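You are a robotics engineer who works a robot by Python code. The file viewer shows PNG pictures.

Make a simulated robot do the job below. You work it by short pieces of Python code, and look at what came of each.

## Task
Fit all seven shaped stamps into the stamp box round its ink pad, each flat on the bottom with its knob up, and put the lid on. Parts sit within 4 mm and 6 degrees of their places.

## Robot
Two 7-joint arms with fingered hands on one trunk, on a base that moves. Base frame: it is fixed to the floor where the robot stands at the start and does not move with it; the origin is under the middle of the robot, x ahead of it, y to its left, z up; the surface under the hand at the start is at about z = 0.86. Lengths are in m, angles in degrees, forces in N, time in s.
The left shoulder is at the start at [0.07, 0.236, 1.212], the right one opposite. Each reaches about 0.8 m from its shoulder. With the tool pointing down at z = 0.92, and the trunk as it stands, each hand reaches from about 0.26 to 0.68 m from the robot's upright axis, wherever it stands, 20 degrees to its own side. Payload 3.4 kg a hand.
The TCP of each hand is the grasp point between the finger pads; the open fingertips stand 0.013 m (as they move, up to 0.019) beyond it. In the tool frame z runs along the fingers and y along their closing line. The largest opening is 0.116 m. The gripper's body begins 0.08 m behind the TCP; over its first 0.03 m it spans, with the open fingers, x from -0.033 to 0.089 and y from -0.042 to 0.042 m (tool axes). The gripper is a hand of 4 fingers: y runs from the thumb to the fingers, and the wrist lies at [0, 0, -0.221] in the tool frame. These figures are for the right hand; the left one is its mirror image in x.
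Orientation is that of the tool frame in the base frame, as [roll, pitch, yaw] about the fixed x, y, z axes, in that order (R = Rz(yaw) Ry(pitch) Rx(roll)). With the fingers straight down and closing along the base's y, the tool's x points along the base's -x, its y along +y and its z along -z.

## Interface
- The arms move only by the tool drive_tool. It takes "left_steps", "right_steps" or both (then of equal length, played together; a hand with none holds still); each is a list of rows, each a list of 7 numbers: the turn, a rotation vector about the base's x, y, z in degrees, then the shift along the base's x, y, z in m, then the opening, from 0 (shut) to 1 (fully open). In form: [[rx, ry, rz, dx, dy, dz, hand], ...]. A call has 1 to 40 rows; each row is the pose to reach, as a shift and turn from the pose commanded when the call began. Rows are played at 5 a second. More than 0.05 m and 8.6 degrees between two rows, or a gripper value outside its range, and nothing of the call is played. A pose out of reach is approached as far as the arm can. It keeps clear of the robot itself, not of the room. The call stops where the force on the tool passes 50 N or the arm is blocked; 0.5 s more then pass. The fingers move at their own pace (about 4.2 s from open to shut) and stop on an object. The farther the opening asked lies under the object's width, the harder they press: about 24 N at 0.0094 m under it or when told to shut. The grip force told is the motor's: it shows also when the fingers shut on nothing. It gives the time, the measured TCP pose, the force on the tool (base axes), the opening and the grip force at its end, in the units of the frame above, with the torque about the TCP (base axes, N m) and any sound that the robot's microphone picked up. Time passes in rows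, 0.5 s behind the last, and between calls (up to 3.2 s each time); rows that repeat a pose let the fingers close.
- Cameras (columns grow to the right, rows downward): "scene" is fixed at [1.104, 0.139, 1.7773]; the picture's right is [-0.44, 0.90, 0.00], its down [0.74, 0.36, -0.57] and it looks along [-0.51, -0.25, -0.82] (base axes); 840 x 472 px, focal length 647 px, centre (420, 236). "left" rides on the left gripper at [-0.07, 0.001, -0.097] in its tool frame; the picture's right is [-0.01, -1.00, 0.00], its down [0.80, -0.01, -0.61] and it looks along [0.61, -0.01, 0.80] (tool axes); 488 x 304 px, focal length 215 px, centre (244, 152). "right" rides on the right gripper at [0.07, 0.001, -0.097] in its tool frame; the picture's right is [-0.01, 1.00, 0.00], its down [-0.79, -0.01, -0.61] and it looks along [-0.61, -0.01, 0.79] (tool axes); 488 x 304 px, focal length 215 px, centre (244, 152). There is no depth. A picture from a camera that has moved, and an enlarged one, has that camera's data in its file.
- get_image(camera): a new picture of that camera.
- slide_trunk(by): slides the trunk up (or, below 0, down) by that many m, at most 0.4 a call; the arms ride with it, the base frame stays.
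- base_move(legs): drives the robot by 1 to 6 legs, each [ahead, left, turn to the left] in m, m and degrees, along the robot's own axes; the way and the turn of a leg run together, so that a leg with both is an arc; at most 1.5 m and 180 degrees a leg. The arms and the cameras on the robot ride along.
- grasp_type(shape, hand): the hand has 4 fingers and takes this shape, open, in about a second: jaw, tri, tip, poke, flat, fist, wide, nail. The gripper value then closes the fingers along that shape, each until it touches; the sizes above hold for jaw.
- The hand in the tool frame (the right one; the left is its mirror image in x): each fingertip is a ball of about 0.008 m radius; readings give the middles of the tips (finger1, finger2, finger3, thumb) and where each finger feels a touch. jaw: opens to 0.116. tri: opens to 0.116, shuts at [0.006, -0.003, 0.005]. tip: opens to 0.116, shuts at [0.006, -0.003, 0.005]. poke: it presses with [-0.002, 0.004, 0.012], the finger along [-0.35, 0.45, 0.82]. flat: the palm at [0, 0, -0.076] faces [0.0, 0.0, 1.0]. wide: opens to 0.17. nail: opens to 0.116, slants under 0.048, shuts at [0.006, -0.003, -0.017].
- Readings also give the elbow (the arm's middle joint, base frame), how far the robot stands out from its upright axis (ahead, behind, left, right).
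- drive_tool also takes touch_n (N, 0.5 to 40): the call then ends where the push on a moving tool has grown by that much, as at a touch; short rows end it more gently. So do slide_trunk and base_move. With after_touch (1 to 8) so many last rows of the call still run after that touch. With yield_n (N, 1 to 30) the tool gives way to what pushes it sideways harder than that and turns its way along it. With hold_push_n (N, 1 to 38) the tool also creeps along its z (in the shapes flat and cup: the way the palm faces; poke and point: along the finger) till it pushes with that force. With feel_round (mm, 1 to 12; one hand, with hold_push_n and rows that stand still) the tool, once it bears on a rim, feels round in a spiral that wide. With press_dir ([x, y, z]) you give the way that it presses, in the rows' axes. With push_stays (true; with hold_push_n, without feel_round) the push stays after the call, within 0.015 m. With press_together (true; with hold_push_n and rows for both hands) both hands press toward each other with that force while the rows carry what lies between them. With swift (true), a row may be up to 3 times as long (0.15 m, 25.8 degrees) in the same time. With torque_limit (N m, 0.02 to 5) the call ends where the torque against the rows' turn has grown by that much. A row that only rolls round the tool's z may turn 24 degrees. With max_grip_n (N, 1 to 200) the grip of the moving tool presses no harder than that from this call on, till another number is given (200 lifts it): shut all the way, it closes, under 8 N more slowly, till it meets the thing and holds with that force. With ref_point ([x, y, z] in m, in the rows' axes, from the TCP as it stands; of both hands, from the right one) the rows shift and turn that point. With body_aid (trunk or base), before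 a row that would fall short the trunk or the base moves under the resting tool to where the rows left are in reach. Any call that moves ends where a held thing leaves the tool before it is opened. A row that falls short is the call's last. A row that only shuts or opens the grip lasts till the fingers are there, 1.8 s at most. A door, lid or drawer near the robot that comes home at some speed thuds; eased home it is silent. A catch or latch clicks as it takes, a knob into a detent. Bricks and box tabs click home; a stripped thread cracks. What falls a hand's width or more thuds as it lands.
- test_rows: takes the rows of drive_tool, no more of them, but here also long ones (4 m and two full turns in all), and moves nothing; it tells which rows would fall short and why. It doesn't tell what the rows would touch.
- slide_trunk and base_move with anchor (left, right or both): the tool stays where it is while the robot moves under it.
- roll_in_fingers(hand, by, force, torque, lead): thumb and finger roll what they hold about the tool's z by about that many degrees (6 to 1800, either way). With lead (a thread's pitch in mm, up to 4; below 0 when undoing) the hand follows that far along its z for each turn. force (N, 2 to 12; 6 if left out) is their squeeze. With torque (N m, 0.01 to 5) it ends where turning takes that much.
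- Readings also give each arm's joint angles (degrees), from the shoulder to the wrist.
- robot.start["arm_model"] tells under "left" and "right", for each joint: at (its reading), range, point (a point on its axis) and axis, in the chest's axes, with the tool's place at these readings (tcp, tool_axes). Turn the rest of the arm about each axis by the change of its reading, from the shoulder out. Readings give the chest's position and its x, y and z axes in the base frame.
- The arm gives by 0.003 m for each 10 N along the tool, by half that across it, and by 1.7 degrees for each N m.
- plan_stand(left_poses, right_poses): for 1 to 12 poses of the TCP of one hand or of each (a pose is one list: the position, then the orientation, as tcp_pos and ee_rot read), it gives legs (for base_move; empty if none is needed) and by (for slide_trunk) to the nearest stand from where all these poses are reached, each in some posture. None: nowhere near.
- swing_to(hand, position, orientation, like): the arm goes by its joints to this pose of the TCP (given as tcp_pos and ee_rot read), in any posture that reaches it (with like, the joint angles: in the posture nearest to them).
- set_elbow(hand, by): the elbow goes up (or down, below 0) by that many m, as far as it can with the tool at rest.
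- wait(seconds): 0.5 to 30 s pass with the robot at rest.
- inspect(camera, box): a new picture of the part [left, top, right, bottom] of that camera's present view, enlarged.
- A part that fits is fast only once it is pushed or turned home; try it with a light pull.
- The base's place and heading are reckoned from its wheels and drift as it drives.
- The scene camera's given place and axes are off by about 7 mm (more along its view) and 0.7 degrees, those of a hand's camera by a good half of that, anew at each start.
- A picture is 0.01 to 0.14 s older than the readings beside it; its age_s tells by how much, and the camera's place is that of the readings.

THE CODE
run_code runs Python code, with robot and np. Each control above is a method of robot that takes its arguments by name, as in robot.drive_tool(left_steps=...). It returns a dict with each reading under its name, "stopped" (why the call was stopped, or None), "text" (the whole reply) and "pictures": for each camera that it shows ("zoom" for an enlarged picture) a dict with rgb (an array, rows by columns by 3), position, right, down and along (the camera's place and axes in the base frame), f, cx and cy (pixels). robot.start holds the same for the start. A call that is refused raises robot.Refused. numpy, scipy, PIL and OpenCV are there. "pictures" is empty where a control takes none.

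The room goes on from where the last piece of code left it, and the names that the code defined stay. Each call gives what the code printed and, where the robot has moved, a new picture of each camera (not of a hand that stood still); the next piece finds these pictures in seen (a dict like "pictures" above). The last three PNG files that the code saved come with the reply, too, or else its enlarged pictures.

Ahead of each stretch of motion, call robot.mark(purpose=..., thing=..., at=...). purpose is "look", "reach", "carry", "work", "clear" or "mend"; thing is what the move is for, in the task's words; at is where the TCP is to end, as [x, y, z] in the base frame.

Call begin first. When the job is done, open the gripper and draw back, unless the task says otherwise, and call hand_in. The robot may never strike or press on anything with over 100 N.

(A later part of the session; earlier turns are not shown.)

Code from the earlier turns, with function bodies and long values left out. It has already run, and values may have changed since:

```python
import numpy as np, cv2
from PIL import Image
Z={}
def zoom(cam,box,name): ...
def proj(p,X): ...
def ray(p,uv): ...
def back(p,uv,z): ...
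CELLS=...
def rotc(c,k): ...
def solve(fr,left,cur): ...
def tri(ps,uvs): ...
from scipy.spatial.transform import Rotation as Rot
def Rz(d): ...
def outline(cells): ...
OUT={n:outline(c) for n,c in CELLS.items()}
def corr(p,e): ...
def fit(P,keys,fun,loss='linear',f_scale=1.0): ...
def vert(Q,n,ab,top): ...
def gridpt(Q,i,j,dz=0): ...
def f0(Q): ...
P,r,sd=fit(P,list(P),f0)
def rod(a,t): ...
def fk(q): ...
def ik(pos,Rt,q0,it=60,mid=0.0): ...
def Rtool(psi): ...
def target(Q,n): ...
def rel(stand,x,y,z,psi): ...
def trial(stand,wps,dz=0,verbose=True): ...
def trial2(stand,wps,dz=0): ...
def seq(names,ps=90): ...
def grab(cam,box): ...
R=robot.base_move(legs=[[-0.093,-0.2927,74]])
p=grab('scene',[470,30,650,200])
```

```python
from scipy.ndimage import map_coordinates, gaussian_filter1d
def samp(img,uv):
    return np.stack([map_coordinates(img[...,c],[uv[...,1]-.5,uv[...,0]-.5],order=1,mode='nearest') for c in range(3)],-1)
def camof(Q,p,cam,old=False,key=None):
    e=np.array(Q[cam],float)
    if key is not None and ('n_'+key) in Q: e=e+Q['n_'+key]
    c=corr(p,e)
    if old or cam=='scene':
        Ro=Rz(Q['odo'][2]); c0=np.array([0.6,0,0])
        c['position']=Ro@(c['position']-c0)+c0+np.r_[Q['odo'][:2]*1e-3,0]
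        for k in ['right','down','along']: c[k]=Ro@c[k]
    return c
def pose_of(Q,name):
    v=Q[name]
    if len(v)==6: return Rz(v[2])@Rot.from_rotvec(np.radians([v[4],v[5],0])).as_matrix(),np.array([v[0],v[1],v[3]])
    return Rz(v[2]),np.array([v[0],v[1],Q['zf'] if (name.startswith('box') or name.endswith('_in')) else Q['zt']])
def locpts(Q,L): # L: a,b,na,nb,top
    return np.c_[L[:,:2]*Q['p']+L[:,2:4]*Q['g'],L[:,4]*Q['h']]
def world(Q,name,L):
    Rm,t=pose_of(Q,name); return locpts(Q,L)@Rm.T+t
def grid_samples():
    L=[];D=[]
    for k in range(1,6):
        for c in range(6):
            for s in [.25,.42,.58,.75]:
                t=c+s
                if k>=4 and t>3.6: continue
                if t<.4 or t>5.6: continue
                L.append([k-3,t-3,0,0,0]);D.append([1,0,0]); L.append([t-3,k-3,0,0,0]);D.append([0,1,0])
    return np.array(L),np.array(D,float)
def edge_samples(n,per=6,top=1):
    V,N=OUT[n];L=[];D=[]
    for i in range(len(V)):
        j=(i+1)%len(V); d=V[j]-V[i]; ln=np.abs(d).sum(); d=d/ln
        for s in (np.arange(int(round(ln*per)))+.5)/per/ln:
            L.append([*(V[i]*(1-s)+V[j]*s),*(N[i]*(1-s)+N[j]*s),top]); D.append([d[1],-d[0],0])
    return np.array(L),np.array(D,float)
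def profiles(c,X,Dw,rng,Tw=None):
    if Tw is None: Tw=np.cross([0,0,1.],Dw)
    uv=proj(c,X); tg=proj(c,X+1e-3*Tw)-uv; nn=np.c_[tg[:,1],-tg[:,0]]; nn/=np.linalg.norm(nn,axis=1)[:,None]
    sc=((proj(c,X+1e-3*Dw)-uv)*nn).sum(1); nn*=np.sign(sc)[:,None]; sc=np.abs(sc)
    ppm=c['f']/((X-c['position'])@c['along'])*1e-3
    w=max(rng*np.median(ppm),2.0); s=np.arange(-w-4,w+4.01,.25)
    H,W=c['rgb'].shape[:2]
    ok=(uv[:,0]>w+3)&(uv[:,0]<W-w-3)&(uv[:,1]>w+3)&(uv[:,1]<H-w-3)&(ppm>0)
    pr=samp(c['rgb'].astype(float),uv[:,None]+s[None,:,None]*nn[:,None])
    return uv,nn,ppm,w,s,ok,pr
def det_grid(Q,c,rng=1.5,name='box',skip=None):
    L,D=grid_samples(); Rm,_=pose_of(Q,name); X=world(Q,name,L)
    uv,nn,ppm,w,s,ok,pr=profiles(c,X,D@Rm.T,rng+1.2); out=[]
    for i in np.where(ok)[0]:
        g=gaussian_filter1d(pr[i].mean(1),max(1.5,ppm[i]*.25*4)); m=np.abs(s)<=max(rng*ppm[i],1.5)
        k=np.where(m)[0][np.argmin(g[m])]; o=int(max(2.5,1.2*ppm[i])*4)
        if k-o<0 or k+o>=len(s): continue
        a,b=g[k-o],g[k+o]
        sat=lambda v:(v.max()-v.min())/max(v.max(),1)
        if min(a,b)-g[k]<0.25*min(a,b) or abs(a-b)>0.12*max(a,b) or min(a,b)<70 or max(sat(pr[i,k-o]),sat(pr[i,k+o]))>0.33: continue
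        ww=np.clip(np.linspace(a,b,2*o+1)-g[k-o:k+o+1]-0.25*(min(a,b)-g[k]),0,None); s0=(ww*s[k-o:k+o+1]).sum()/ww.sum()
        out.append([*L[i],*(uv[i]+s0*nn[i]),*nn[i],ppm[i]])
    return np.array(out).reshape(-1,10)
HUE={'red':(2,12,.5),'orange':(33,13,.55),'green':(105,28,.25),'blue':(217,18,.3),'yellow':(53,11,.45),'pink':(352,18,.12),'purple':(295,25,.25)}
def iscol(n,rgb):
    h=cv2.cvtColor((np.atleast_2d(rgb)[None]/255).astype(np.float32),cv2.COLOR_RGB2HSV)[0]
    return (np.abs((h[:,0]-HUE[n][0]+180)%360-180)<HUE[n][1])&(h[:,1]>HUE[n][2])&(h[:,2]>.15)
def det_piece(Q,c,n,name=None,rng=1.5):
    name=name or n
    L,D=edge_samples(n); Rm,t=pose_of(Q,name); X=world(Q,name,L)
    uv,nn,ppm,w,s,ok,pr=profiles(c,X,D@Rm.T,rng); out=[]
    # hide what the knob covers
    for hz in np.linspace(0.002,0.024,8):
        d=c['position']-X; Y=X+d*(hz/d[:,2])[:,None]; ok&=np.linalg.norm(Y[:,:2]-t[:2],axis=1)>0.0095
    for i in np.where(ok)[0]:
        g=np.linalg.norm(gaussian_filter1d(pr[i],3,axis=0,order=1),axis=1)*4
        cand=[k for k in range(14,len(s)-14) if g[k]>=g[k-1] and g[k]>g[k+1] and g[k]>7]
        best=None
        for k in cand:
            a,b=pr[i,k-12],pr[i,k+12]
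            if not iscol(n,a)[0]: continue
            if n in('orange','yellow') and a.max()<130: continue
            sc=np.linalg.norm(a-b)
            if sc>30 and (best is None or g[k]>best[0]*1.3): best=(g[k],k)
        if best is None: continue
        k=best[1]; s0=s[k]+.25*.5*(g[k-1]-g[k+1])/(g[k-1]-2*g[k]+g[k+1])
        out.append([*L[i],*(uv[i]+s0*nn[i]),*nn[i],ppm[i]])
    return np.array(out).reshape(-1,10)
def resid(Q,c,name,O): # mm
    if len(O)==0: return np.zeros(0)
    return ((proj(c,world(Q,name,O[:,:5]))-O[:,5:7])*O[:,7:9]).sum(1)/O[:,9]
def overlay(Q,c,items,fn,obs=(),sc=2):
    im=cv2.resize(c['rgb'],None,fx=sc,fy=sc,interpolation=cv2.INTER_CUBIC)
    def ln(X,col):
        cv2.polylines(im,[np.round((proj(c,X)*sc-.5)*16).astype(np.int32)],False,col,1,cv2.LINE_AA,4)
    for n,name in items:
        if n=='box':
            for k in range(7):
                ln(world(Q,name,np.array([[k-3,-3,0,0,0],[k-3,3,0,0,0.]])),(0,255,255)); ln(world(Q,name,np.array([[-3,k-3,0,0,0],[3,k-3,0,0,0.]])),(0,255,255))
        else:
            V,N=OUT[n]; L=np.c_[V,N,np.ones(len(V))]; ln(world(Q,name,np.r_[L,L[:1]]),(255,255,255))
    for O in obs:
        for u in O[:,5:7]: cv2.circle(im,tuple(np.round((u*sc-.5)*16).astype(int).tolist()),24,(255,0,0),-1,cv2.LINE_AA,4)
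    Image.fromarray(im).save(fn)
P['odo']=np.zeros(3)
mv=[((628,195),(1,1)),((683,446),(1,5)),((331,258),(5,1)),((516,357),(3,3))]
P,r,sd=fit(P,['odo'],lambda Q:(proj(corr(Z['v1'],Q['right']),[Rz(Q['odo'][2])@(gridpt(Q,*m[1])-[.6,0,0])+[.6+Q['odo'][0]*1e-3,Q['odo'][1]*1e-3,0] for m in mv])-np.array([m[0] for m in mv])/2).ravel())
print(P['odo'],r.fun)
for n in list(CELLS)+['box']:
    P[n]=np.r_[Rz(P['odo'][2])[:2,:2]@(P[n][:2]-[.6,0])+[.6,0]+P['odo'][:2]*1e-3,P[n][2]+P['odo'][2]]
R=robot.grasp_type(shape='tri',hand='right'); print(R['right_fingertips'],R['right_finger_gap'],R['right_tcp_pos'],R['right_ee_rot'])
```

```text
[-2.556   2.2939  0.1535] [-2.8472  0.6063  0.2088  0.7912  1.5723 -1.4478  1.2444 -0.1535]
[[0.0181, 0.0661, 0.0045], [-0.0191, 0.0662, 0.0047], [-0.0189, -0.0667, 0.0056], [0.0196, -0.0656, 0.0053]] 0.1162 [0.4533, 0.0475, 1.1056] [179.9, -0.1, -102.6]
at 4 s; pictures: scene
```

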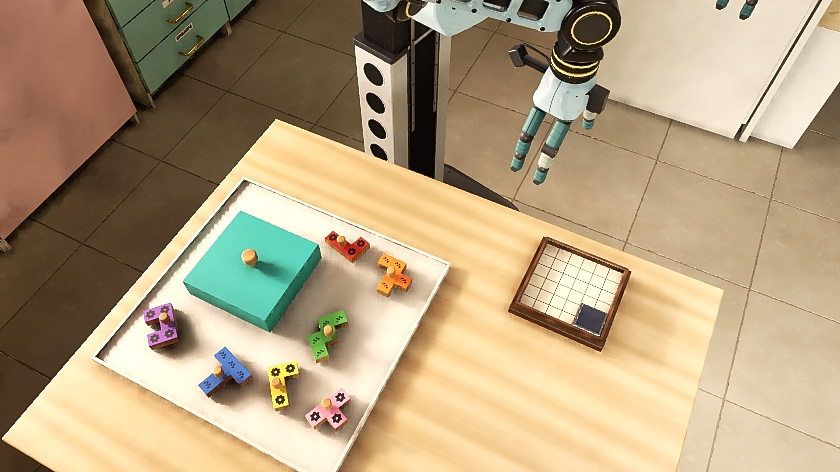

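```python
print(R['text'])
Z['v1b']=grab('right',[145,58,275,163]); print(Z['v1b']['position'],Z['v1']['position'],Z['v1b']['along'],Z['v1']['along'])
VIEWS=[(k,'scene',True,[k],None) for k in CELLS]+[('boxA','scene',True,['box'],None),('boxB','scene',True,['box'],None),('lbox','left',True,['box'],None),
 ('r_ro','right',True,['red','orange'],'r0'),('r_far','right',True,['green','yellow','pink','blue'],'r0'),('rbox','right',True,['box'],'r0'),('v1b','right',False,['box'],'v1')]
OBS={}
def detect_all(Q,views,rng):
    for z,cam,old,objs,key in views:
        if key and 'n_'+key not in Q: Q['n_'+key]=np.zeros(6)
        c=camof(Q,Z[z],cam,old,key)
        for o in objs: OBS[z,o]=det_grid(Q,c,rng,o) if o.startswith('box') else det_piece(Q,c,o.split('_')[0],o,rng)
def fall(Q):
    r=[]
    for z,cam,old,objs,key in VIEWS:
        c=camof(Q,Z[z],cam,old,key)
        for o in objs:
            e=resid(Q,c,o,OBS[z,o])/0.15; r.append(0.6*np.sign(e)*np.sqrt(np.log1p(e*e)))
    r+=[Q['scene']/[5,5,9,.5,.5,.5],Q['right']/[3,3,3,.3,.3,.3],Q['left']/[3,3,3,.3,.3,.3],Q['odo']/[8,8,1]]
    r+=[Q[k]/[.5,.5,.5,.08,.08,.08] for k in Q if k.startswith('n_')]
    return np.concatenate(r)
def report(Q):
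    for z,cam,old,objs,key in VIEWS:
        c=camof(Q,Z[z],cam,old,key)
        print(z,[(o,len(OBS[z,o]),round(float(np.median(np.abs(resid(Q,c,o,OBS[z,o])))),2)) for o in objs if len(OBS[z,o])])
for rng in [2.5,1.0]:
    detect_all(P,VIEWS,rng); P,r,sd=fit(P,list(P),fall)
report(P)
for k in P: print(k,np.round(P[k],5),np.round(sd[k],5))
overlay(P,camof(P,Z['v1b'],'right',False,'v1'),[('box','box')],'a.png',[OBS['v1b','box']])
overlay(P,camof(P,Z['r_far'],'right',True,'r0'),[(n,n) for n in CELLS],'b.png',[OBS['r_far',n] for n in ['green','yellow','pink','blue']])
overlay(P,camof(P,Z['red'],'scene'),[('red','red')],'c.png',[OBS['red','red']])
```

```text
time: 4.5
left_tcp_pos: [0.0955, 0.2235, 1.193]
left_ee_rot: [179.9, -0.1, -102.6]
left_wrist_force: [-0.1, -0.5, -0.5]
left_moment: [-0.01, 0.02, 0.01]
left_finger_gap: 0.1161
left_finger_force: 0.0
left_shape: jaw
left_fingertips: [[-0.0188, 0.0655, 0.0051], [0.0198, 0.0657, 0.0046], [0.0188, -0.0654, 0.0051], [-0.0193, -0.065, 0.005]]
left_joint angles: [106.7, 27.7, -76.4, 81.1, -77.8, 113.0, -32.3]
left_elbow: [-0.1583, 0.1002, 1.293]
right_tcp_pos: [0.4533, 0.0475, 1.1056]
right_ee_rot: [179.9, -0.1, -102.6]
right_wrist_force: [1.0, -0.2, 0.4]
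right_moment: [-0.01, 0.02, 0.0]
right_finger_gap: 0.1162
right_finger_force: 0.1
right_shape: tri
right_fingertips: [[0.0181, 0.0661, 0.0045], [-0.0191, 0.0662, 0.0047], [-0.0189, -0.0667, 0.0056], [0.0196, -0.0656, 0.0053]]
right_joint angles: [-13.3, 132.4, 22.2, 119.3, -51.3, 74.3, 127.2]
right_elbow: [0.5535, -0.2359, 1.3934]
trunk travel left (down, up): [-0.719, 0.221]
robot x, y, heading: [0.1021, -0.2792, 77.4]
stands out: [0.583, 0.263, 0.41, 0.509]
chest position: [0.1068, -0.2747, 1.2119]
chest axes: [[0.2187, 0.9758, -0.0026], [-0.9758, 0.2187, 0.0005], [0.001, 0.0025, 1.0]]
[ 0.4374 -0.0201  1.2031] [ 0.4376 -0.021   1.2034] [ 0.1365  0.5905 -0.7954] [ 0.1354  0.5886 -0.7971]
red [('red', 54, 0.12)]
orange [('orange', 67, 0.09)]
green [('green', 72, 0.12)]
blue [('blue', 67, 0.07)]
yellow [('yellow', 53, 0.07)]
pink [('pink', 55, 0.08)]
purple [('purple', 68, 0.08)]
boxA [('box', 162, 0.01)]
boxB [('box', 105, 0.02)]
lbox [('box', 127, 0.03)]
r_ro [('red', 54, 0.06), ('orange', 46, 0.05)]
r_far [('green', 51, 0.07), ('yellow', 24, 0.21), ('pink', 31, 0.84), ('blue', 61, 0.05)]
rbox [('box', 119, 0.03)]
v1b [('box', 188, 0.02)]
p 0.02196 0.00015
g 0.00049 2e-05
h -2.00391 0.3347
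zt 2.88387 0.33468
zf 0.87392 0.00329
box [ 0.527   0.1464 -0.7347] [0.0026 0.0023 0.1998]
scene [  3.6558  -0.489  -10.9321  -0.2017   0.4585   0.4043] [2.8518 2.7524 5.8806 0.0604 0.1057 0.1436]
right [ 0.0435  1.3931  0.3189 -0.0177  0.1656  0.1871] [2.4012 2.3192 2.0719 0.0708 0.1231 0.1483]
left [ 1.1918  0.3915  2.3979 -0.1049  0.084   0.0612] [2.3571 2.1826 2.1526 0.2476 0.2245 0.1954]
red [  0.6194  -0.2273 -15.0031] [0.0033 0.0035 0.24  ]
orange [ 0.6364 -0.1247 -0.5887] [0.0033 0.003  0.2266]
green [ 0.7719 -0.1615 47.8093] [0.004  0.0034 0.2302]
blue [ 0.9    -0.2732 71.8283] [0.0048 0.0041 0.222 ]
yellow [ 0.8768 -0.1873 41.6581] [0.0046 0.0036 0.2491]
pink [ 0.8717 -0.1052 65.8307] [0.0045 0.0033 0.2424]
purple [ 0.8646 -0.3995 47.2996] [0.0048 0.0046 0.248 ]
odo [-0.4155  3.4572  0.6691] [2.9625 3.0878 0.1229]
n_r0 [ 0.0076 -0.1193  0.2384  0.0224  0.0077  0.0035] [0.4978 0.4688 0.446  0.0672 0.0727 0.0749]
n_v1 [-0.0064  0.1582 -0.2295 -0.0236  0.0041  0.0098] [0.4992 0.47   0.4475 0.0687 0.0743 0.0766]
at 4 s; pictures: a.png, b.png, c.png
```

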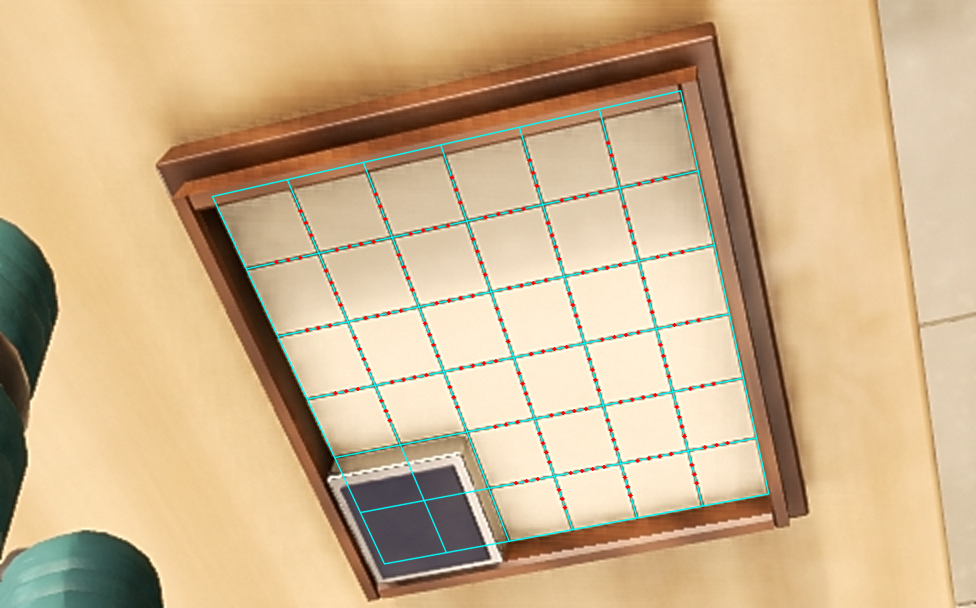

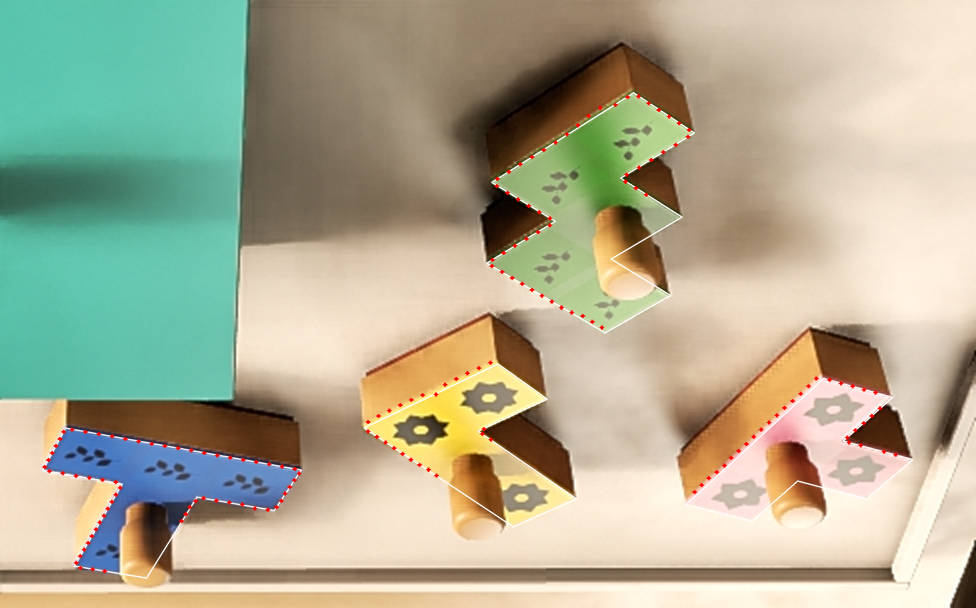

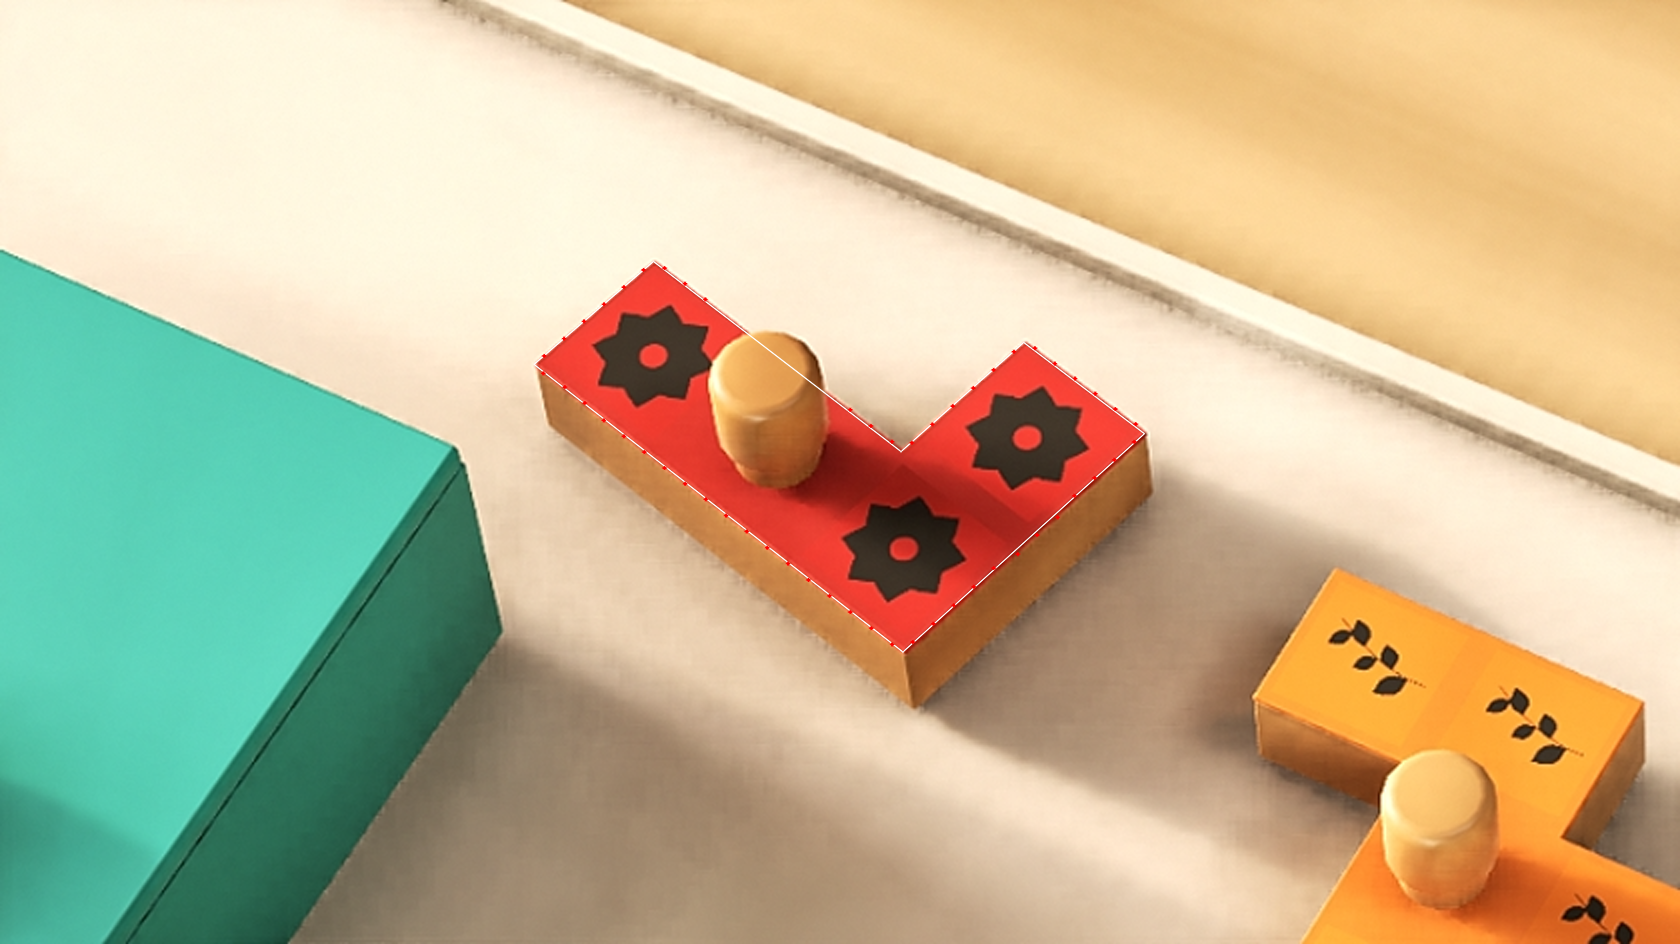

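```python
P['zt']=P['zt']+P['h']-0.0134; P['h']=0.0134; P['p']=0.022
VIEWS=[v if v[0]!='r_far' else ('r_far','right',True,['green','blue'],'r0') for v in VIEWS]
VIEWS.append(('v1','right',False,['box'],'v1a'))
def keysall(Q): return [k for k in Q if k not in('h','p','held')]
detect_all(P,VIEWS,2.0); P,r,sd=fit(P,keysall(P),fall)
detect_all(P,VIEWS,1.0); P,r,sd=fit(P,keysall(P),fall)
for k in P: print(k,np.round(P[k],5))
for z,k in [('v1','v1a'),('v1b','v1')]:
    c=camof(P,Z[z],'right',False,k); print(c['position'],c['along'],c['right'])
def height_on_axis(c,xy,uv):
    zs=np.linspace(0.85,0.98,1301); d=np.linalg.norm(proj(c,np.c_[np.tile(xy,(len(zs),1)),zs])-uv,axis=1); return zs[d.argmin()],d.min()
top=P['zt']+P['h']
for n,uv,w in [('red',(381,186),58),('orange',(402,207),59),('green',(424,191),66),('blue',(366,228),72),('yellow',(371,203),70),('pink',(403,184),70),('purple',(436,170),70)]:
    c=camof(P,Z[n],'scene'); z,d=height_on_axis(c,P[n][:2],uv); print(n,round(z-top,4),round(d,1),'dia',w*((np.r_[P[n][:2],z]-c['position'])@c['along'])/c['f'])
c=camof(P,Z['r_ro'],'right',True,'r0')
print(height_on_axis(c,P['red'][:2],np.array([245,338])/2)[0]-top, 'dia',71/2*((np.r_[P['red'][:2],.895]-c['position'])@c['along'])/c['f'])
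def tobox(X): X=np.atleast_2d(X); return (X-np.r_[P['box'][:2],P['zf']])@Rz(P['box'][2])*1e3
cA=camof(P,Z['boxA'],'scene');cB=camof(P,Z['boxB'],'scene');cv=camof(P,Z['v1b'],'right',False,'v1');clb=camof(P,Z['lbox'],'left',True)
print('floor edge',tobox(back(cA,[[273,87],[347,118],[505,182],[668,247],[750,280]],P['zf'])))
print('floor edge v',tobox(back(cv,np.array([[246,269],[278,337],[308,399],[571,529],[637,517],[703,506]])/2,P['zf'])))
for nm,a,ca,b in [('wall top outer --',(265,40),cA,(697,81)),('plate top --',(245,41),cA,(717,36)),('wall top +-',(68,132),cB,(174,196)),('plate top +-',(23,177),cB,(157,164)),('plate bottom +-',(20,203),cB,(170,147)),('wall top ++',(622,369),cB,(368,601)),('wall top -+',(788,247),cA,(790,525)),('pad 44',(488,146),cB,(463,452))]:
    X,e=tri([ca,cv],[np.array(a),np.array(b)/2]); print(nm,tobox(X),np.round(e,1).ravel())
cl=camof(P,Z['lidB'],'scene')
B=back(cl,[[57,226],[519,448],[816,15]],P['zt']); print('lid bottom',B,np.linalg.norm(np.diff(B,axis=0),axis=1))
for xy,uv in zip(B[:2,:2],[(15,152),(491,379)]): print(height_on_axis(cl,xy,uv)[0]-P['zt'])
ctr=(B[0]+B[2])/2; print('ctr',ctr,np.degrees(np.arctan2(*(B[1]-B[2])[[1,0]])),height_on_axis(camof(P,Z['lidknob'],'scene'),ctr[:2],(400,202)))
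```

```text
p 0.022
g 0.0005
h 0.0134
zt 0.8659
zf 0.87309
box [ 0.5271  0.1458 -0.743 ]
scene [  3.3774   0.1723 -12.2515  -0.1856   0.4626   0.4058]
right [-0.2141  1.3739  0.1033 -0.0065  0.1364  0.1509]
left [ 1.0289  0.3422  2.4562 -0.104   0.074   0.0603]
red [  0.6197  -0.2286 -14.9473]
orange [ 0.6367 -0.1258 -0.5699]
green [ 0.7724 -0.1627 47.7977]
blue [ 0.9008 -0.2745 71.8362]
yellow [ 0.8775 -0.1885 41.5798]
pink [ 0.8725 -0.1063 65.8476]
purple [ 0.8652 -0.4011 47.2994]
odo [-0.316   2.531   0.6654]
n_r0 [-0.0014 -0.0891  0.1857  0.0428  0.007   0.0023]
n_v1 [ 0.1953 -0.2883 -0.3742  0.0282  0.023   0.0529]
n_v1a [-0.1998  0.4155  0.1915 -0.0715 -0.0203 -0.0444]
[ 0.4384 -0.0195  1.2042] [ 0.1337  0.5901 -0.7962] [-0.9736  0.2281  0.0055]
[ 0.4376 -0.0194  1.204 ] [ 0.1337  0.5909 -0.7956] [-0.9737  0.2278  0.0055]
red 0.0182 0.2 dia 0.014297966489126632
orange 0.0184 0.2 dia 0.014081703449653236
green 0.0172 1.3 dia 0.014860578855015296
blue 0.0187 0.0 dia 0.015568983372003893
yellow 0.018 0.4 dia 0.014994994222036854
pink 0.0187 0.4 dia 0.014700049600807598
purple 0.018 0.1 dia 0.015938001536302204
0.017196255858990317 dia 0.013666390839330805
floor edge [[-66.2512 -65.2999   0.    ]
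 [-65.8261 -44.2597  -0.    ]
 [-65.586   -0.2601   0.    ]
 [-65.6461  44.0961   0.    ]
 [-65.5876  66.0912   0.    ]]
floor edge v [[ 66.1303 -44.0144   0.    ]
 [ 66.0724 -21.7949   0.    ]
 [ 65.7697   0.0046   0.    ]
 [  0.4698  65.563    0.    ]
 [-22.0361  65.5778   0.    ]
 [-44.1521  65.9852   0.    ]]
wall top outer -- [[-71.2236 -71.2546  11.8582]] [ 0.9 -0.1 -0.3 -0.4]
plate top -- [[-77.9385 -77.231   -1.2986]] [ 0.8 -0.1 -0.2 -0.3]
wall top +- [[ 69.2122 -71.8744  13.8909]] [-2.7 -0.1  0.9  1.1]
plate top +- [[ 77.3124 -77.6595  -1.1582]] [ 1.2  0.1 -0.4 -0.5]
plate bottom +- [[ 77.708  -77.3427 -13.9984]] [-1.1 -0.1  0.4  0.4]
wall top ++ [[69.7839 70.4522 14.4537]] [-4.5  1.   1.1  1.2]
wall top -+ [[-71.2946  71.1992  11.73  ]] [-0.3  0.1  0.1  0.1]
pad 44 [[22.5042 23.188   9.3022]] [ 0.6 -0.1 -0.2 -0.2]
lid bottom [[ 0.8059 -0.4076  0.8659]
 [ 0.8063 -0.2522  0.8659]
 [ 0.6505 -0.252   0.8659]] [0.1554 0.1558]
0.04069625585899028
0.04069625585899028
ctr [ 0.7282 -0.3298  0.8659] -0.07032145792935071 (np.float64(0.9288), np.float64(0.6225575144071486))
at 4 s; pictures: none, as the robot has not moved
```

```python
from scipy.spatial.transform import Slerp
CMD={'p':np.array([0.4540,0.0475,1.1057]),'R':Rot.from_euler('xyz',[179.9,-0.1,-102.6],degrees=True).as_matrix(),'h':1.0}
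LOG=[]
def meas(r): return np.array(r['right_tcp_pos']),Rot.from_euler('xyz',r['right_ee_rot'],degrees=True).as_matrix()
def torows(poses):
    return [[*map(float,Rot.from_matrix(Rm@CMD['R'].T).as_rotvec(degrees=True)),*map(float,np.array(p)-CMD['p']),float(h)] for p,Rm,h in poses]
def show(r):
    print('\n'.join(l for l in r['text'].split('\n') if not l.startswith(('left','stands','chest axes','right_shape','trunk'))))
def play(poses,**kw):
    global R
    R=robot.drive_tool(right_steps=torows(poses),**kw)
    CMD.update(p=np.array(poses[-1][0],float),R=poses[-1][1],h=poses[-1][2])
    mp,mR=meas(R); LOG.append((dict(CMD),R))
    show(R); print('STOP',R['stopped'],'meas-cmd mm',np.round((mp-CMD['p'])*1e3,1),'deg',np.round(Rot.from_matrix(mR@CMD['R'].T).as_rotvec(degrees=True),2))
    return R
def curve(ctrl,R1,h,vmax=0.042,nmin=3,r0=0.0,r1=1.0,hfrom=0):
    # smooth path (Bezier) from the commanded pose through control points
    C=np.array([CMD['p']]+list(ctrl),float); t=np.linspace(0,1,400)[:,None]
    from math import comb
    n=len(C)-1; B=sum(comb(n,i)*t**i*(1-t)**(n-i)*C[i] for i in range(n+1))
    s=np.r_[0,np.cumsum(np.linalg.norm(np.diff(B,axis=0),axis=1))]; Ln=max(s[-1],1e-9)
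    rv=Rot.from_matrix(R1@CMD['R'].T).as_rotvec()
    for N in range(nmin,41):
        u=np.arange(N+1)/N; e=(1-np.cos(np.pi*u))/2
        ur=np.clip((u-r0)/(r1-r0),0,1); er=(1-np.cos(np.pi*ur))/2
        if np.diff(e).max()*Ln<=vmax and np.diff(er).max()*np.degrees(np.linalg.norm(rv))<=8.2: break
    return [(np.array([np.interp(e[i]*Ln,s,B[:,k]) for k in range(3)]),Rot.from_rotvec(rv*er[i]).as_matrix()@CMD['R'],h if i>hfrom else CMD['h']) for i in range(1,N+1)]
def test(poses):
    t=robot.test_rows(right_steps=torows(poses))['text'].split('\n')[0]; print('TEST',len(poses),t); return t.startswith('every')
GC=np.array([0.006,-0.003,0.006])
Rp=Rtool(76); gp=np.r_[P['red'][:2],P['zt']+P['h']+0.0115]-Rp@GC
hov=gp+[0,0,0.04]
ps=curve([hov+[0,0.02,0.09],hov],Rp,0.26,nmin=16)
if test(ps):
    robot.mark(purpose='reach',thing='red L stamp',at=gp.tolist())
    play(ps)
```

```text
TEST 16 every row is in reach
time: 8.6
right_tcp_pos: [0.6186, -0.2241, 0.9376]
right_ee_rot: [179.9, -0.1, -104.1]
right_wrist_force: [0.2, 0.2, 0.3]
right_moment: [0.03, 0.01, 0.01]
right_finger_gap: 0.0294
right_finger_force: 0.1
right_fingertips: [[0.0188, 0.0227, 0.005], [-0.0184, 0.0227, 0.0047], [-0.0192, -0.0227, 0.0052], [0.0188, -0.0237, 0.005]]
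right_joint angles: [48.3, 140.9, -84.9, 135.3, -81.6, 52.1, 84.3]
right_elbow: [0.5095, -0.4442, 1.3429]
right joints allow a turn about the tool's z of: [90.0, -250.0]
robot x, y, heading: [0.1022, -0.2792, 77.4]
chest position: [0.1065, -0.2756, 1.213]
STOP None meas-cmd mm [ 0.3 -2.1  0.8] deg [-0.07  0.12 -0.1 ]
at 9 s; pictures: scene, right
```

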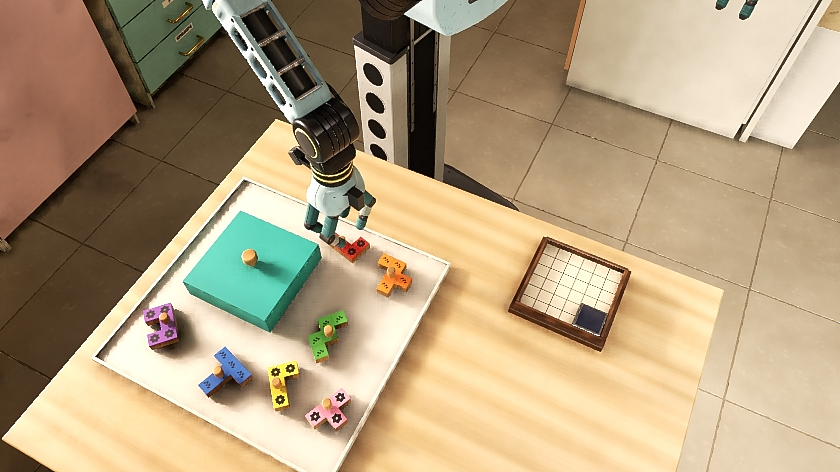

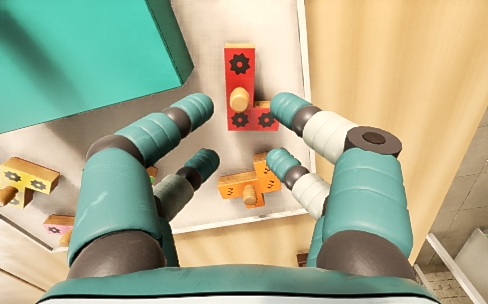

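```python
Z['v2']=grab('right',[164,35,334,141]); Z['v2b']=grab('right',[164,110,334,216]); Z['v2t']=grab('right',[164,85,324,185])
Z['s2']=grab('scene',[280,180,404,270])
VIEWS+=[('v2','right',False,['red'],'v2'),('v2b','right',False,['orange'],'v2')]
detect_all(P,VIEWS[-2:],3.0); P,r,sd=fit(P,keysall(P),fall)
detect_all(P,VIEWS[-2:],1.0); P,r,sd=fit(P,keysall(P),fall); report(P)
for k in ['g','zt','zf','box','red','right','odo','n_v2']: print(k,np.round(P[k],5),np.round(sd[k],5))
overlay(P,camof(P,Z['v2'],'right',False,'v2'),[('red','red')],'a.png',[OBS['v2','red']])
def drawtips(c,r,fn,sc=2):
    mp,mR=meas(r); T=np.array(r['right_fingertips'])@mR.T+mp
    im=cv2.resize(c['rgb'],None,fx=sc,fy=sc,interpolation=cv2.INTER_CUBIC)
    for X in T:
        d=X-c['position']; d/=np.linalg.norm(d); a=np.cross(d,[0,0,1.]); a/=np.linalg.norm(a); b=np.cross(d,a); t=np.linspace(0,2*np.pi,60)[:,None]
        cv2.polylines(im,[np.round((proj(c,X+0.008*(a*np.cos(t)+b*np.sin(t)))*sc-.5)*16).astype(np.int32)],True,(255,0,255),1,cv2.LINE_AA,4)
    Image.fromarray(im).save(fn)
drawtips(camof(P,Z['v2t'],'right'),R,'b.png'); drawtips(camof(P,Z['s2'],'scene'),R,'c.png')
mp,mR=meas(R)
for p in [seen['right'],Z['v2'],Z['v2t']]+list(R['pictures'].values()): print((p['position']-mp)@mR,p['right']@mR,p['along']@mR)
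```

```text
red [('red', 54, 0.11)]
orange [('orange', 67, 0.09)]
green [('green', 72, 0.11)]
blue [('blue', 67, 0.06)]
yellow [('yellow', 53, 0.07)]
pink [('pink', 55, 0.08)]
purple [('purple', 68, 0.07)]
boxA [('box', 162, 0.01)]
boxB [('box', 105, 0.01)]
lbox [('box', 127, 0.03)]
r_ro [('red', 54, 0.05), ('orange', 46, 0.06)]
r_far [('green', 52, 0.06), ('blue', 61, 0.05)]
rbox [('box', 119, 0.03)]
v1b [('box', 188, 0.02)]
v1 [('box', 188, 0.02)]
v2 [('red', 50, 0.05)]
v2b [('orange', 51, 0.09)]
g 0.00051 2e-05
zt 0.86594 0.00205
zf 0.87315 0.00205
box [ 0.527   0.1459 -0.7609] [0.0021 0.0021 0.1087]
red [  0.6195  -0.2284 -14.891 ] [0.0021 0.0022 0.1414]
right [-0.2445  1.3375  0.1039 -0.0285  0.1455  0.1661] [2.0471 2.1064 2.0415 0.0601 0.089  0.092 ]
odo [-0.4568  2.6896  0.6505] [2.5739 2.5322 0.091 ]
n_v2 [-0.1011 -0.0573 -0.0624 -0.0153  0.0051  0.0004] [0.4225 0.3994 0.3638 0.0669 0.0671 0.0657]
[ 0.0699  0.0012 -0.0976] [-0.0056  1.     -0.0007] [-0.6088 -0.0028  0.7933]
[ 0.0699  0.0012 -0.0976] [-0.0056  1.     -0.0007] [-0.6088 -0.0028  0.7933]
[ 0.0699  0.0012 -0.0976] [-0.0056  1.     -0.0007] [-0.6088 -0.0028  0.7933]
at 9 s; pictures: a.png, b.png, c.png
```

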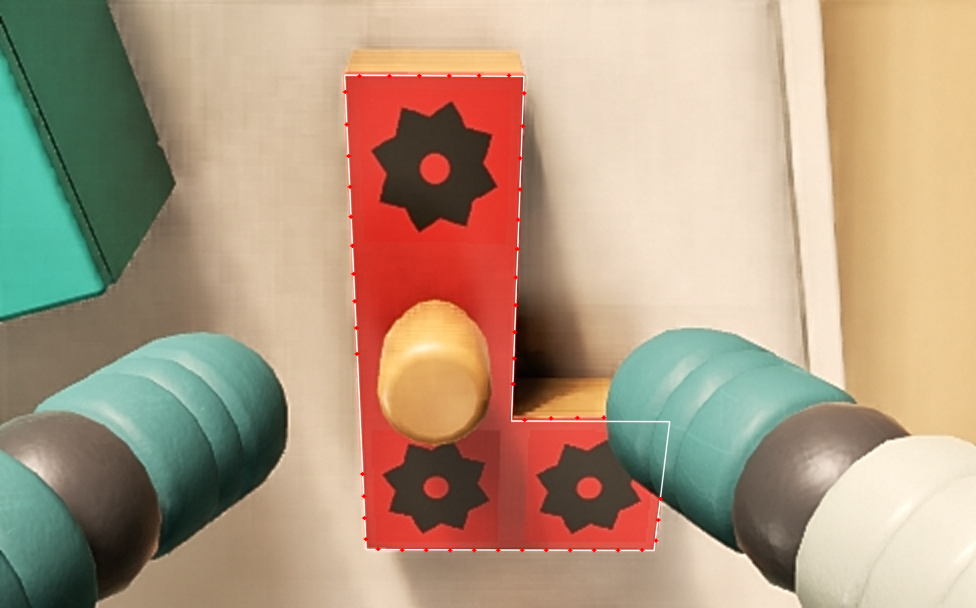

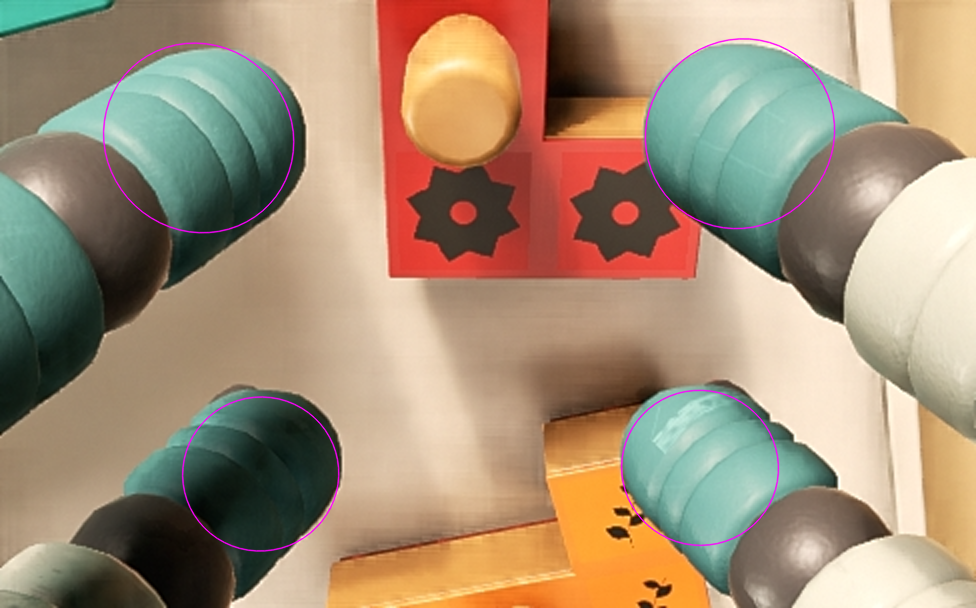

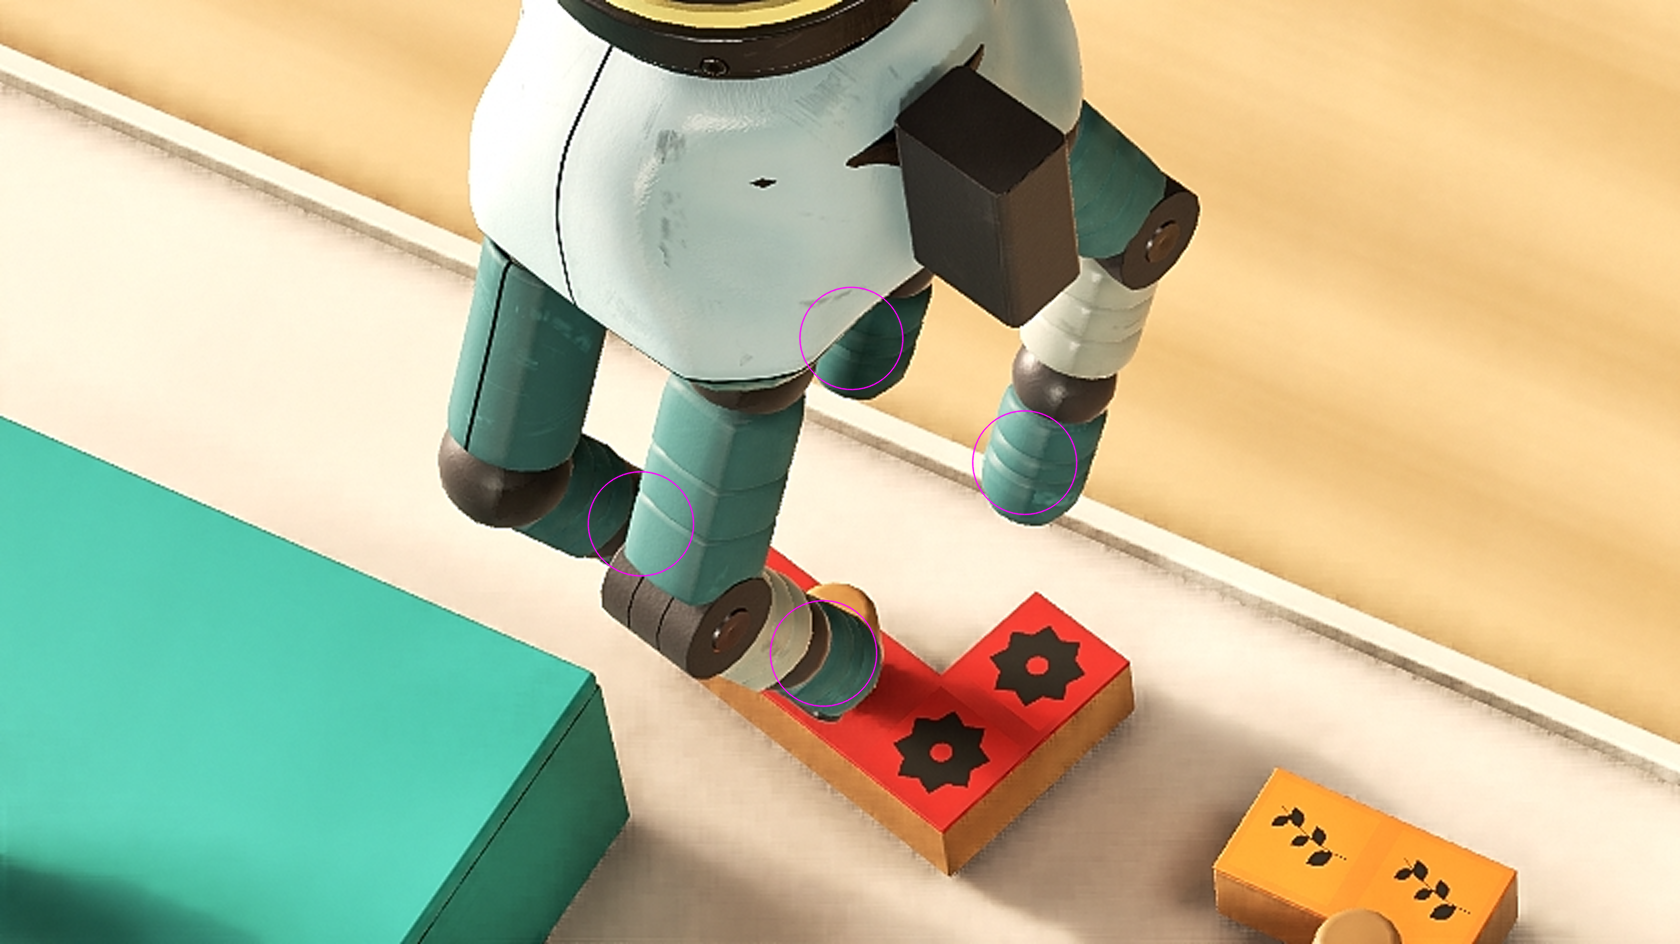

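```python
mp2,mR2=meas(R)
TIPN=np.array([[.019,.023,.005],[-.019,.023,.005],[-.019,-.023,.005],[.019,-.023,.005]])@mR2.T+mp2
fall0=fall
def fall(Q):
    a=(proj(camof(Q,Z['v2t'],'right'),TIPN)-np.array([[739,138],[700,464],[264,469],[210,141]])/2).ravel()/2.5
    b=(proj(camof(Q,Z['s2'],'scene'),TIPN[:2])-np.array([[865,347],[1033,473]])/2).ravel()/4
    return np.r_[fall0(Q),a,b]
P,r,sd=fit(P,keysall(P),fall); print(r.fun[-12:])
for k in ['zt','zf','box','red','right','odo','n_v2']: print(k,np.round(P[k],5),np.round(sd[k],5))
def camM(c): return np.stack([c['right'],c['down'],c['along']],1)
c_=corr(Z['v2'],np.zeros(6)); MOUNT=((c_['position']-mp2)@mR2, mR2.T@camM(c_))
def tool_from_cam(c,Q):
    M=MOUNT[1]@Rot.from_rotvec(np.radians(Q['right'][3:])).as_matrix(); t=MOUNT[0]+MOUNT[1]@(Q['right'][:3]*1e-3)
    Rt=camM(c)@M.T; return c['position']-Rt@t,Rt
tp,tR=tool_from_cam(camof(P,Z['v2'],'right',False,'v2'),P); print(tp,mp2,CMD['p'])
c=camof(P,Z['v2'],'right'); c=camof(P,seen['right'],'right')
for uv in [(308,122),(365,150),(176,124)]:
    o=(c['position']-mp2)@mR2; d=ray(c,uv)[0]@mR2; print(o+d*(0.019-o[0])/d[0])
GC=np.array([0.019,0,0.005]); GH=0.0115
off=(tp-CMD['p'])*0.6
Rp=Rtool(31); gk=np.r_[P['red'][:2],P['zt']+P['h']+GH]
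k0=CMD['p']+CMD['R']@GC; N=12; ps=[]
for i in range(1,N+1):
    u=i/N; e=(1-np.cos(np.pi*min(1,u/0.75)))/2; ez=(1-np.cos(np.pi*u**2))/2
    Rm=Rtool(76-45*e); k=k0+(gk-off-k0)*[e,e,ez]; ps.append((k-Rm@GC,Rm,0.225))
print(np.array([p[0] for p in ps])); test(ps)
```

```text
[-0.025  -0.5248 -0.2053  0.7061 -0.4053  0.4     0.652  -0.2758 -0.8476 -0.1262  0.2961  0.1217]
zt 0.86756 0.00067
zf 0.87476 0.00068
box [ 0.527   0.1449 -0.7756] [0.0006 0.0005 0.1025]
red [  0.6193  -0.2295 -14.9055] [0.0005 0.0005 0.137 ]
right [-0.2862  1.5144 -1.8029 -0.0298  0.1326  0.1784] [0.2941 0.2827 0.7018 0.0599 0.0862 0.0864]
odo [0.3159 1.7571 0.6561] [0.8523 0.8244 0.0899]
n_v2 [-0.1221 -0.1066 -0.0946 -0.0121  0.0052 -0.0018] [0.3964 0.3909 0.3516 0.0669 0.0666 0.0655]
[ 0.6187 -0.2242  0.9376] [ 0.6186 -0.2241  0.9376] [ 0.6183 -0.222   0.9368]
[ 0.019   0.0313 -0.0109]
[ 0.019   0.0482 -0.0331]
[ 0.019  -0.031  -0.0118]
[[ 0.6189 -0.2218  0.9368]
 [ 0.6206 -0.2211  0.9367]
 [ 0.6231 -0.2202  0.9364]
 [ 0.6261 -0.2194  0.9356]
 [ 0.6292 -0.2188  0.9339]
 [ 0.6318 -0.2185  0.931 ]
 [ 0.6338 -0.2184  0.9265]
 [ 0.635  -0.2184  0.9203]
 [ 0.6354 -0.2184  0.913 ]
 [ 0.6354 -0.2184  0.9055]
 [ 0.6354 -0.2184  0.8994]
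 [ 0.6354 -0.2184  0.897 ]]
TEST 12 every row is in reach
at 9 s; pictures: scene
```

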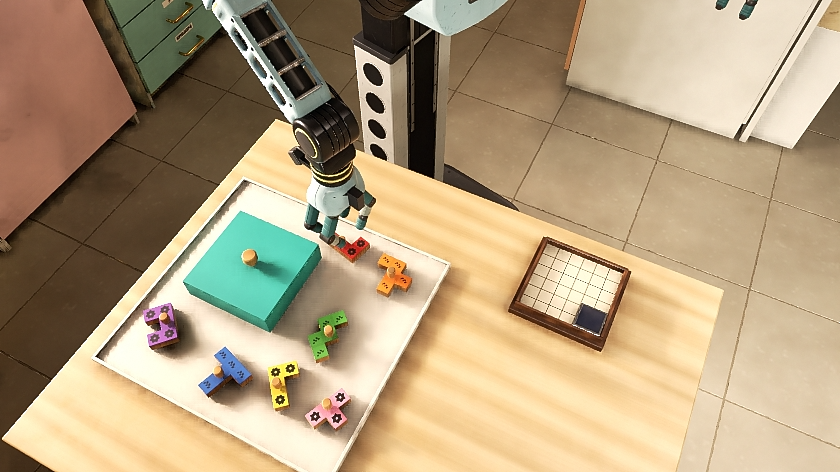

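```python
robot.mark(purpose='reach',thing='red L stamp',at=ps[-1][0].tolist())
play(ps)
PBOX=[144,20,344,200]
Z['v3']=grab('right',PBOX)
VIEWS+=[('v3','right',False,['red'],'v3')]
detect_all(P,VIEWS[-1:],3.0); P,r,sd=fit(P,keysall(P),fall)
detect_all(P,VIEWS[-1:],1.0); P,r,sd=fit(P,keysall(P),fall)
for k in ['zt','zf','box','red','right','odo','n_v2','n_v3']: print(k,np.round(P[k],5),np.round(sd[k],5))
c=camof(P,Z['v3'],'right',False,'v3'); tp,tR=tool_from_cam(c,P)
print('knob in tool',(np.r_[P['red'][:2],P['zt']+P['h']+GH]-tp)@tR, 'true-cmd',tp-CMD['p'])
overlay(P,c,[('red','red')],'a.png',[OBS['v3','red']])
```

```text
time: 11.5
right_tcp_pos: [0.6341, -0.2187, 0.8972]
right_ee_rot: [-179.8, -0.1, -148.9]
right_wrist_force: [0.7, 0.0, -0.7]
right_moment: [0.04, 0.01, 0.02]
right_finger_gap: 0.026
right_finger_force: 0.0
right_fingertips: [[0.0194, 0.0206, 0.0042], [-0.0184, 0.021, 0.0042], [-0.019, -0.021, 0.0041], [0.0192, -0.0204, 0.0046]]
right_joint angles: [43.1, 133.0, -87.7, 129.5, -84.8, 45.0, 131.3]
right_elbow: [0.5411, -0.4163, 1.3333]
right joints allow a turn about the tool's z of: [40.0, -300.0]
robot x, y, heading: [0.1022, -0.2792, 77.4]
chest position: [0.1074, -0.2747, 1.2104]
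STOP None meas-cmd mm [-1.3 -0.3  0.2] deg [-0.22 -0.02  0.1 ]
zt 0.86731 0.00062
zf 0.87452 0.00063
box [ 0.5269  0.145  -0.7828] [0.0006 0.0004 0.0943]
red [  0.6192  -0.2294 -14.8717] [0.0004 0.0004 0.1225]
right [-0.2879  1.5374 -1.6667 -0.0252  0.129   0.1887] [0.2767 0.2815 0.6416 0.0592 0.0829 0.0801]
odo [0.1409 1.9193 0.6574] [0.7654 0.7758 0.0888]
n_v2 [-0.0239 -0.1724  0.0117 -0.0066  0.0151 -0.0062] [0.3466 0.3427 0.3169 0.066  0.0657 0.064 ]
n_v3 [-0.2343  0.3236 -0.3115 -0.0175 -0.0251  0.0104] [0.3444 0.3522 0.3368 0.0766 0.0759 0.0743]
knob in tool [ 0.0169 -0.0007  0.0057] true-cmd [-0.002  -0.0017  0.0008]
at 11 s; pictures: scene, right, a.png
```

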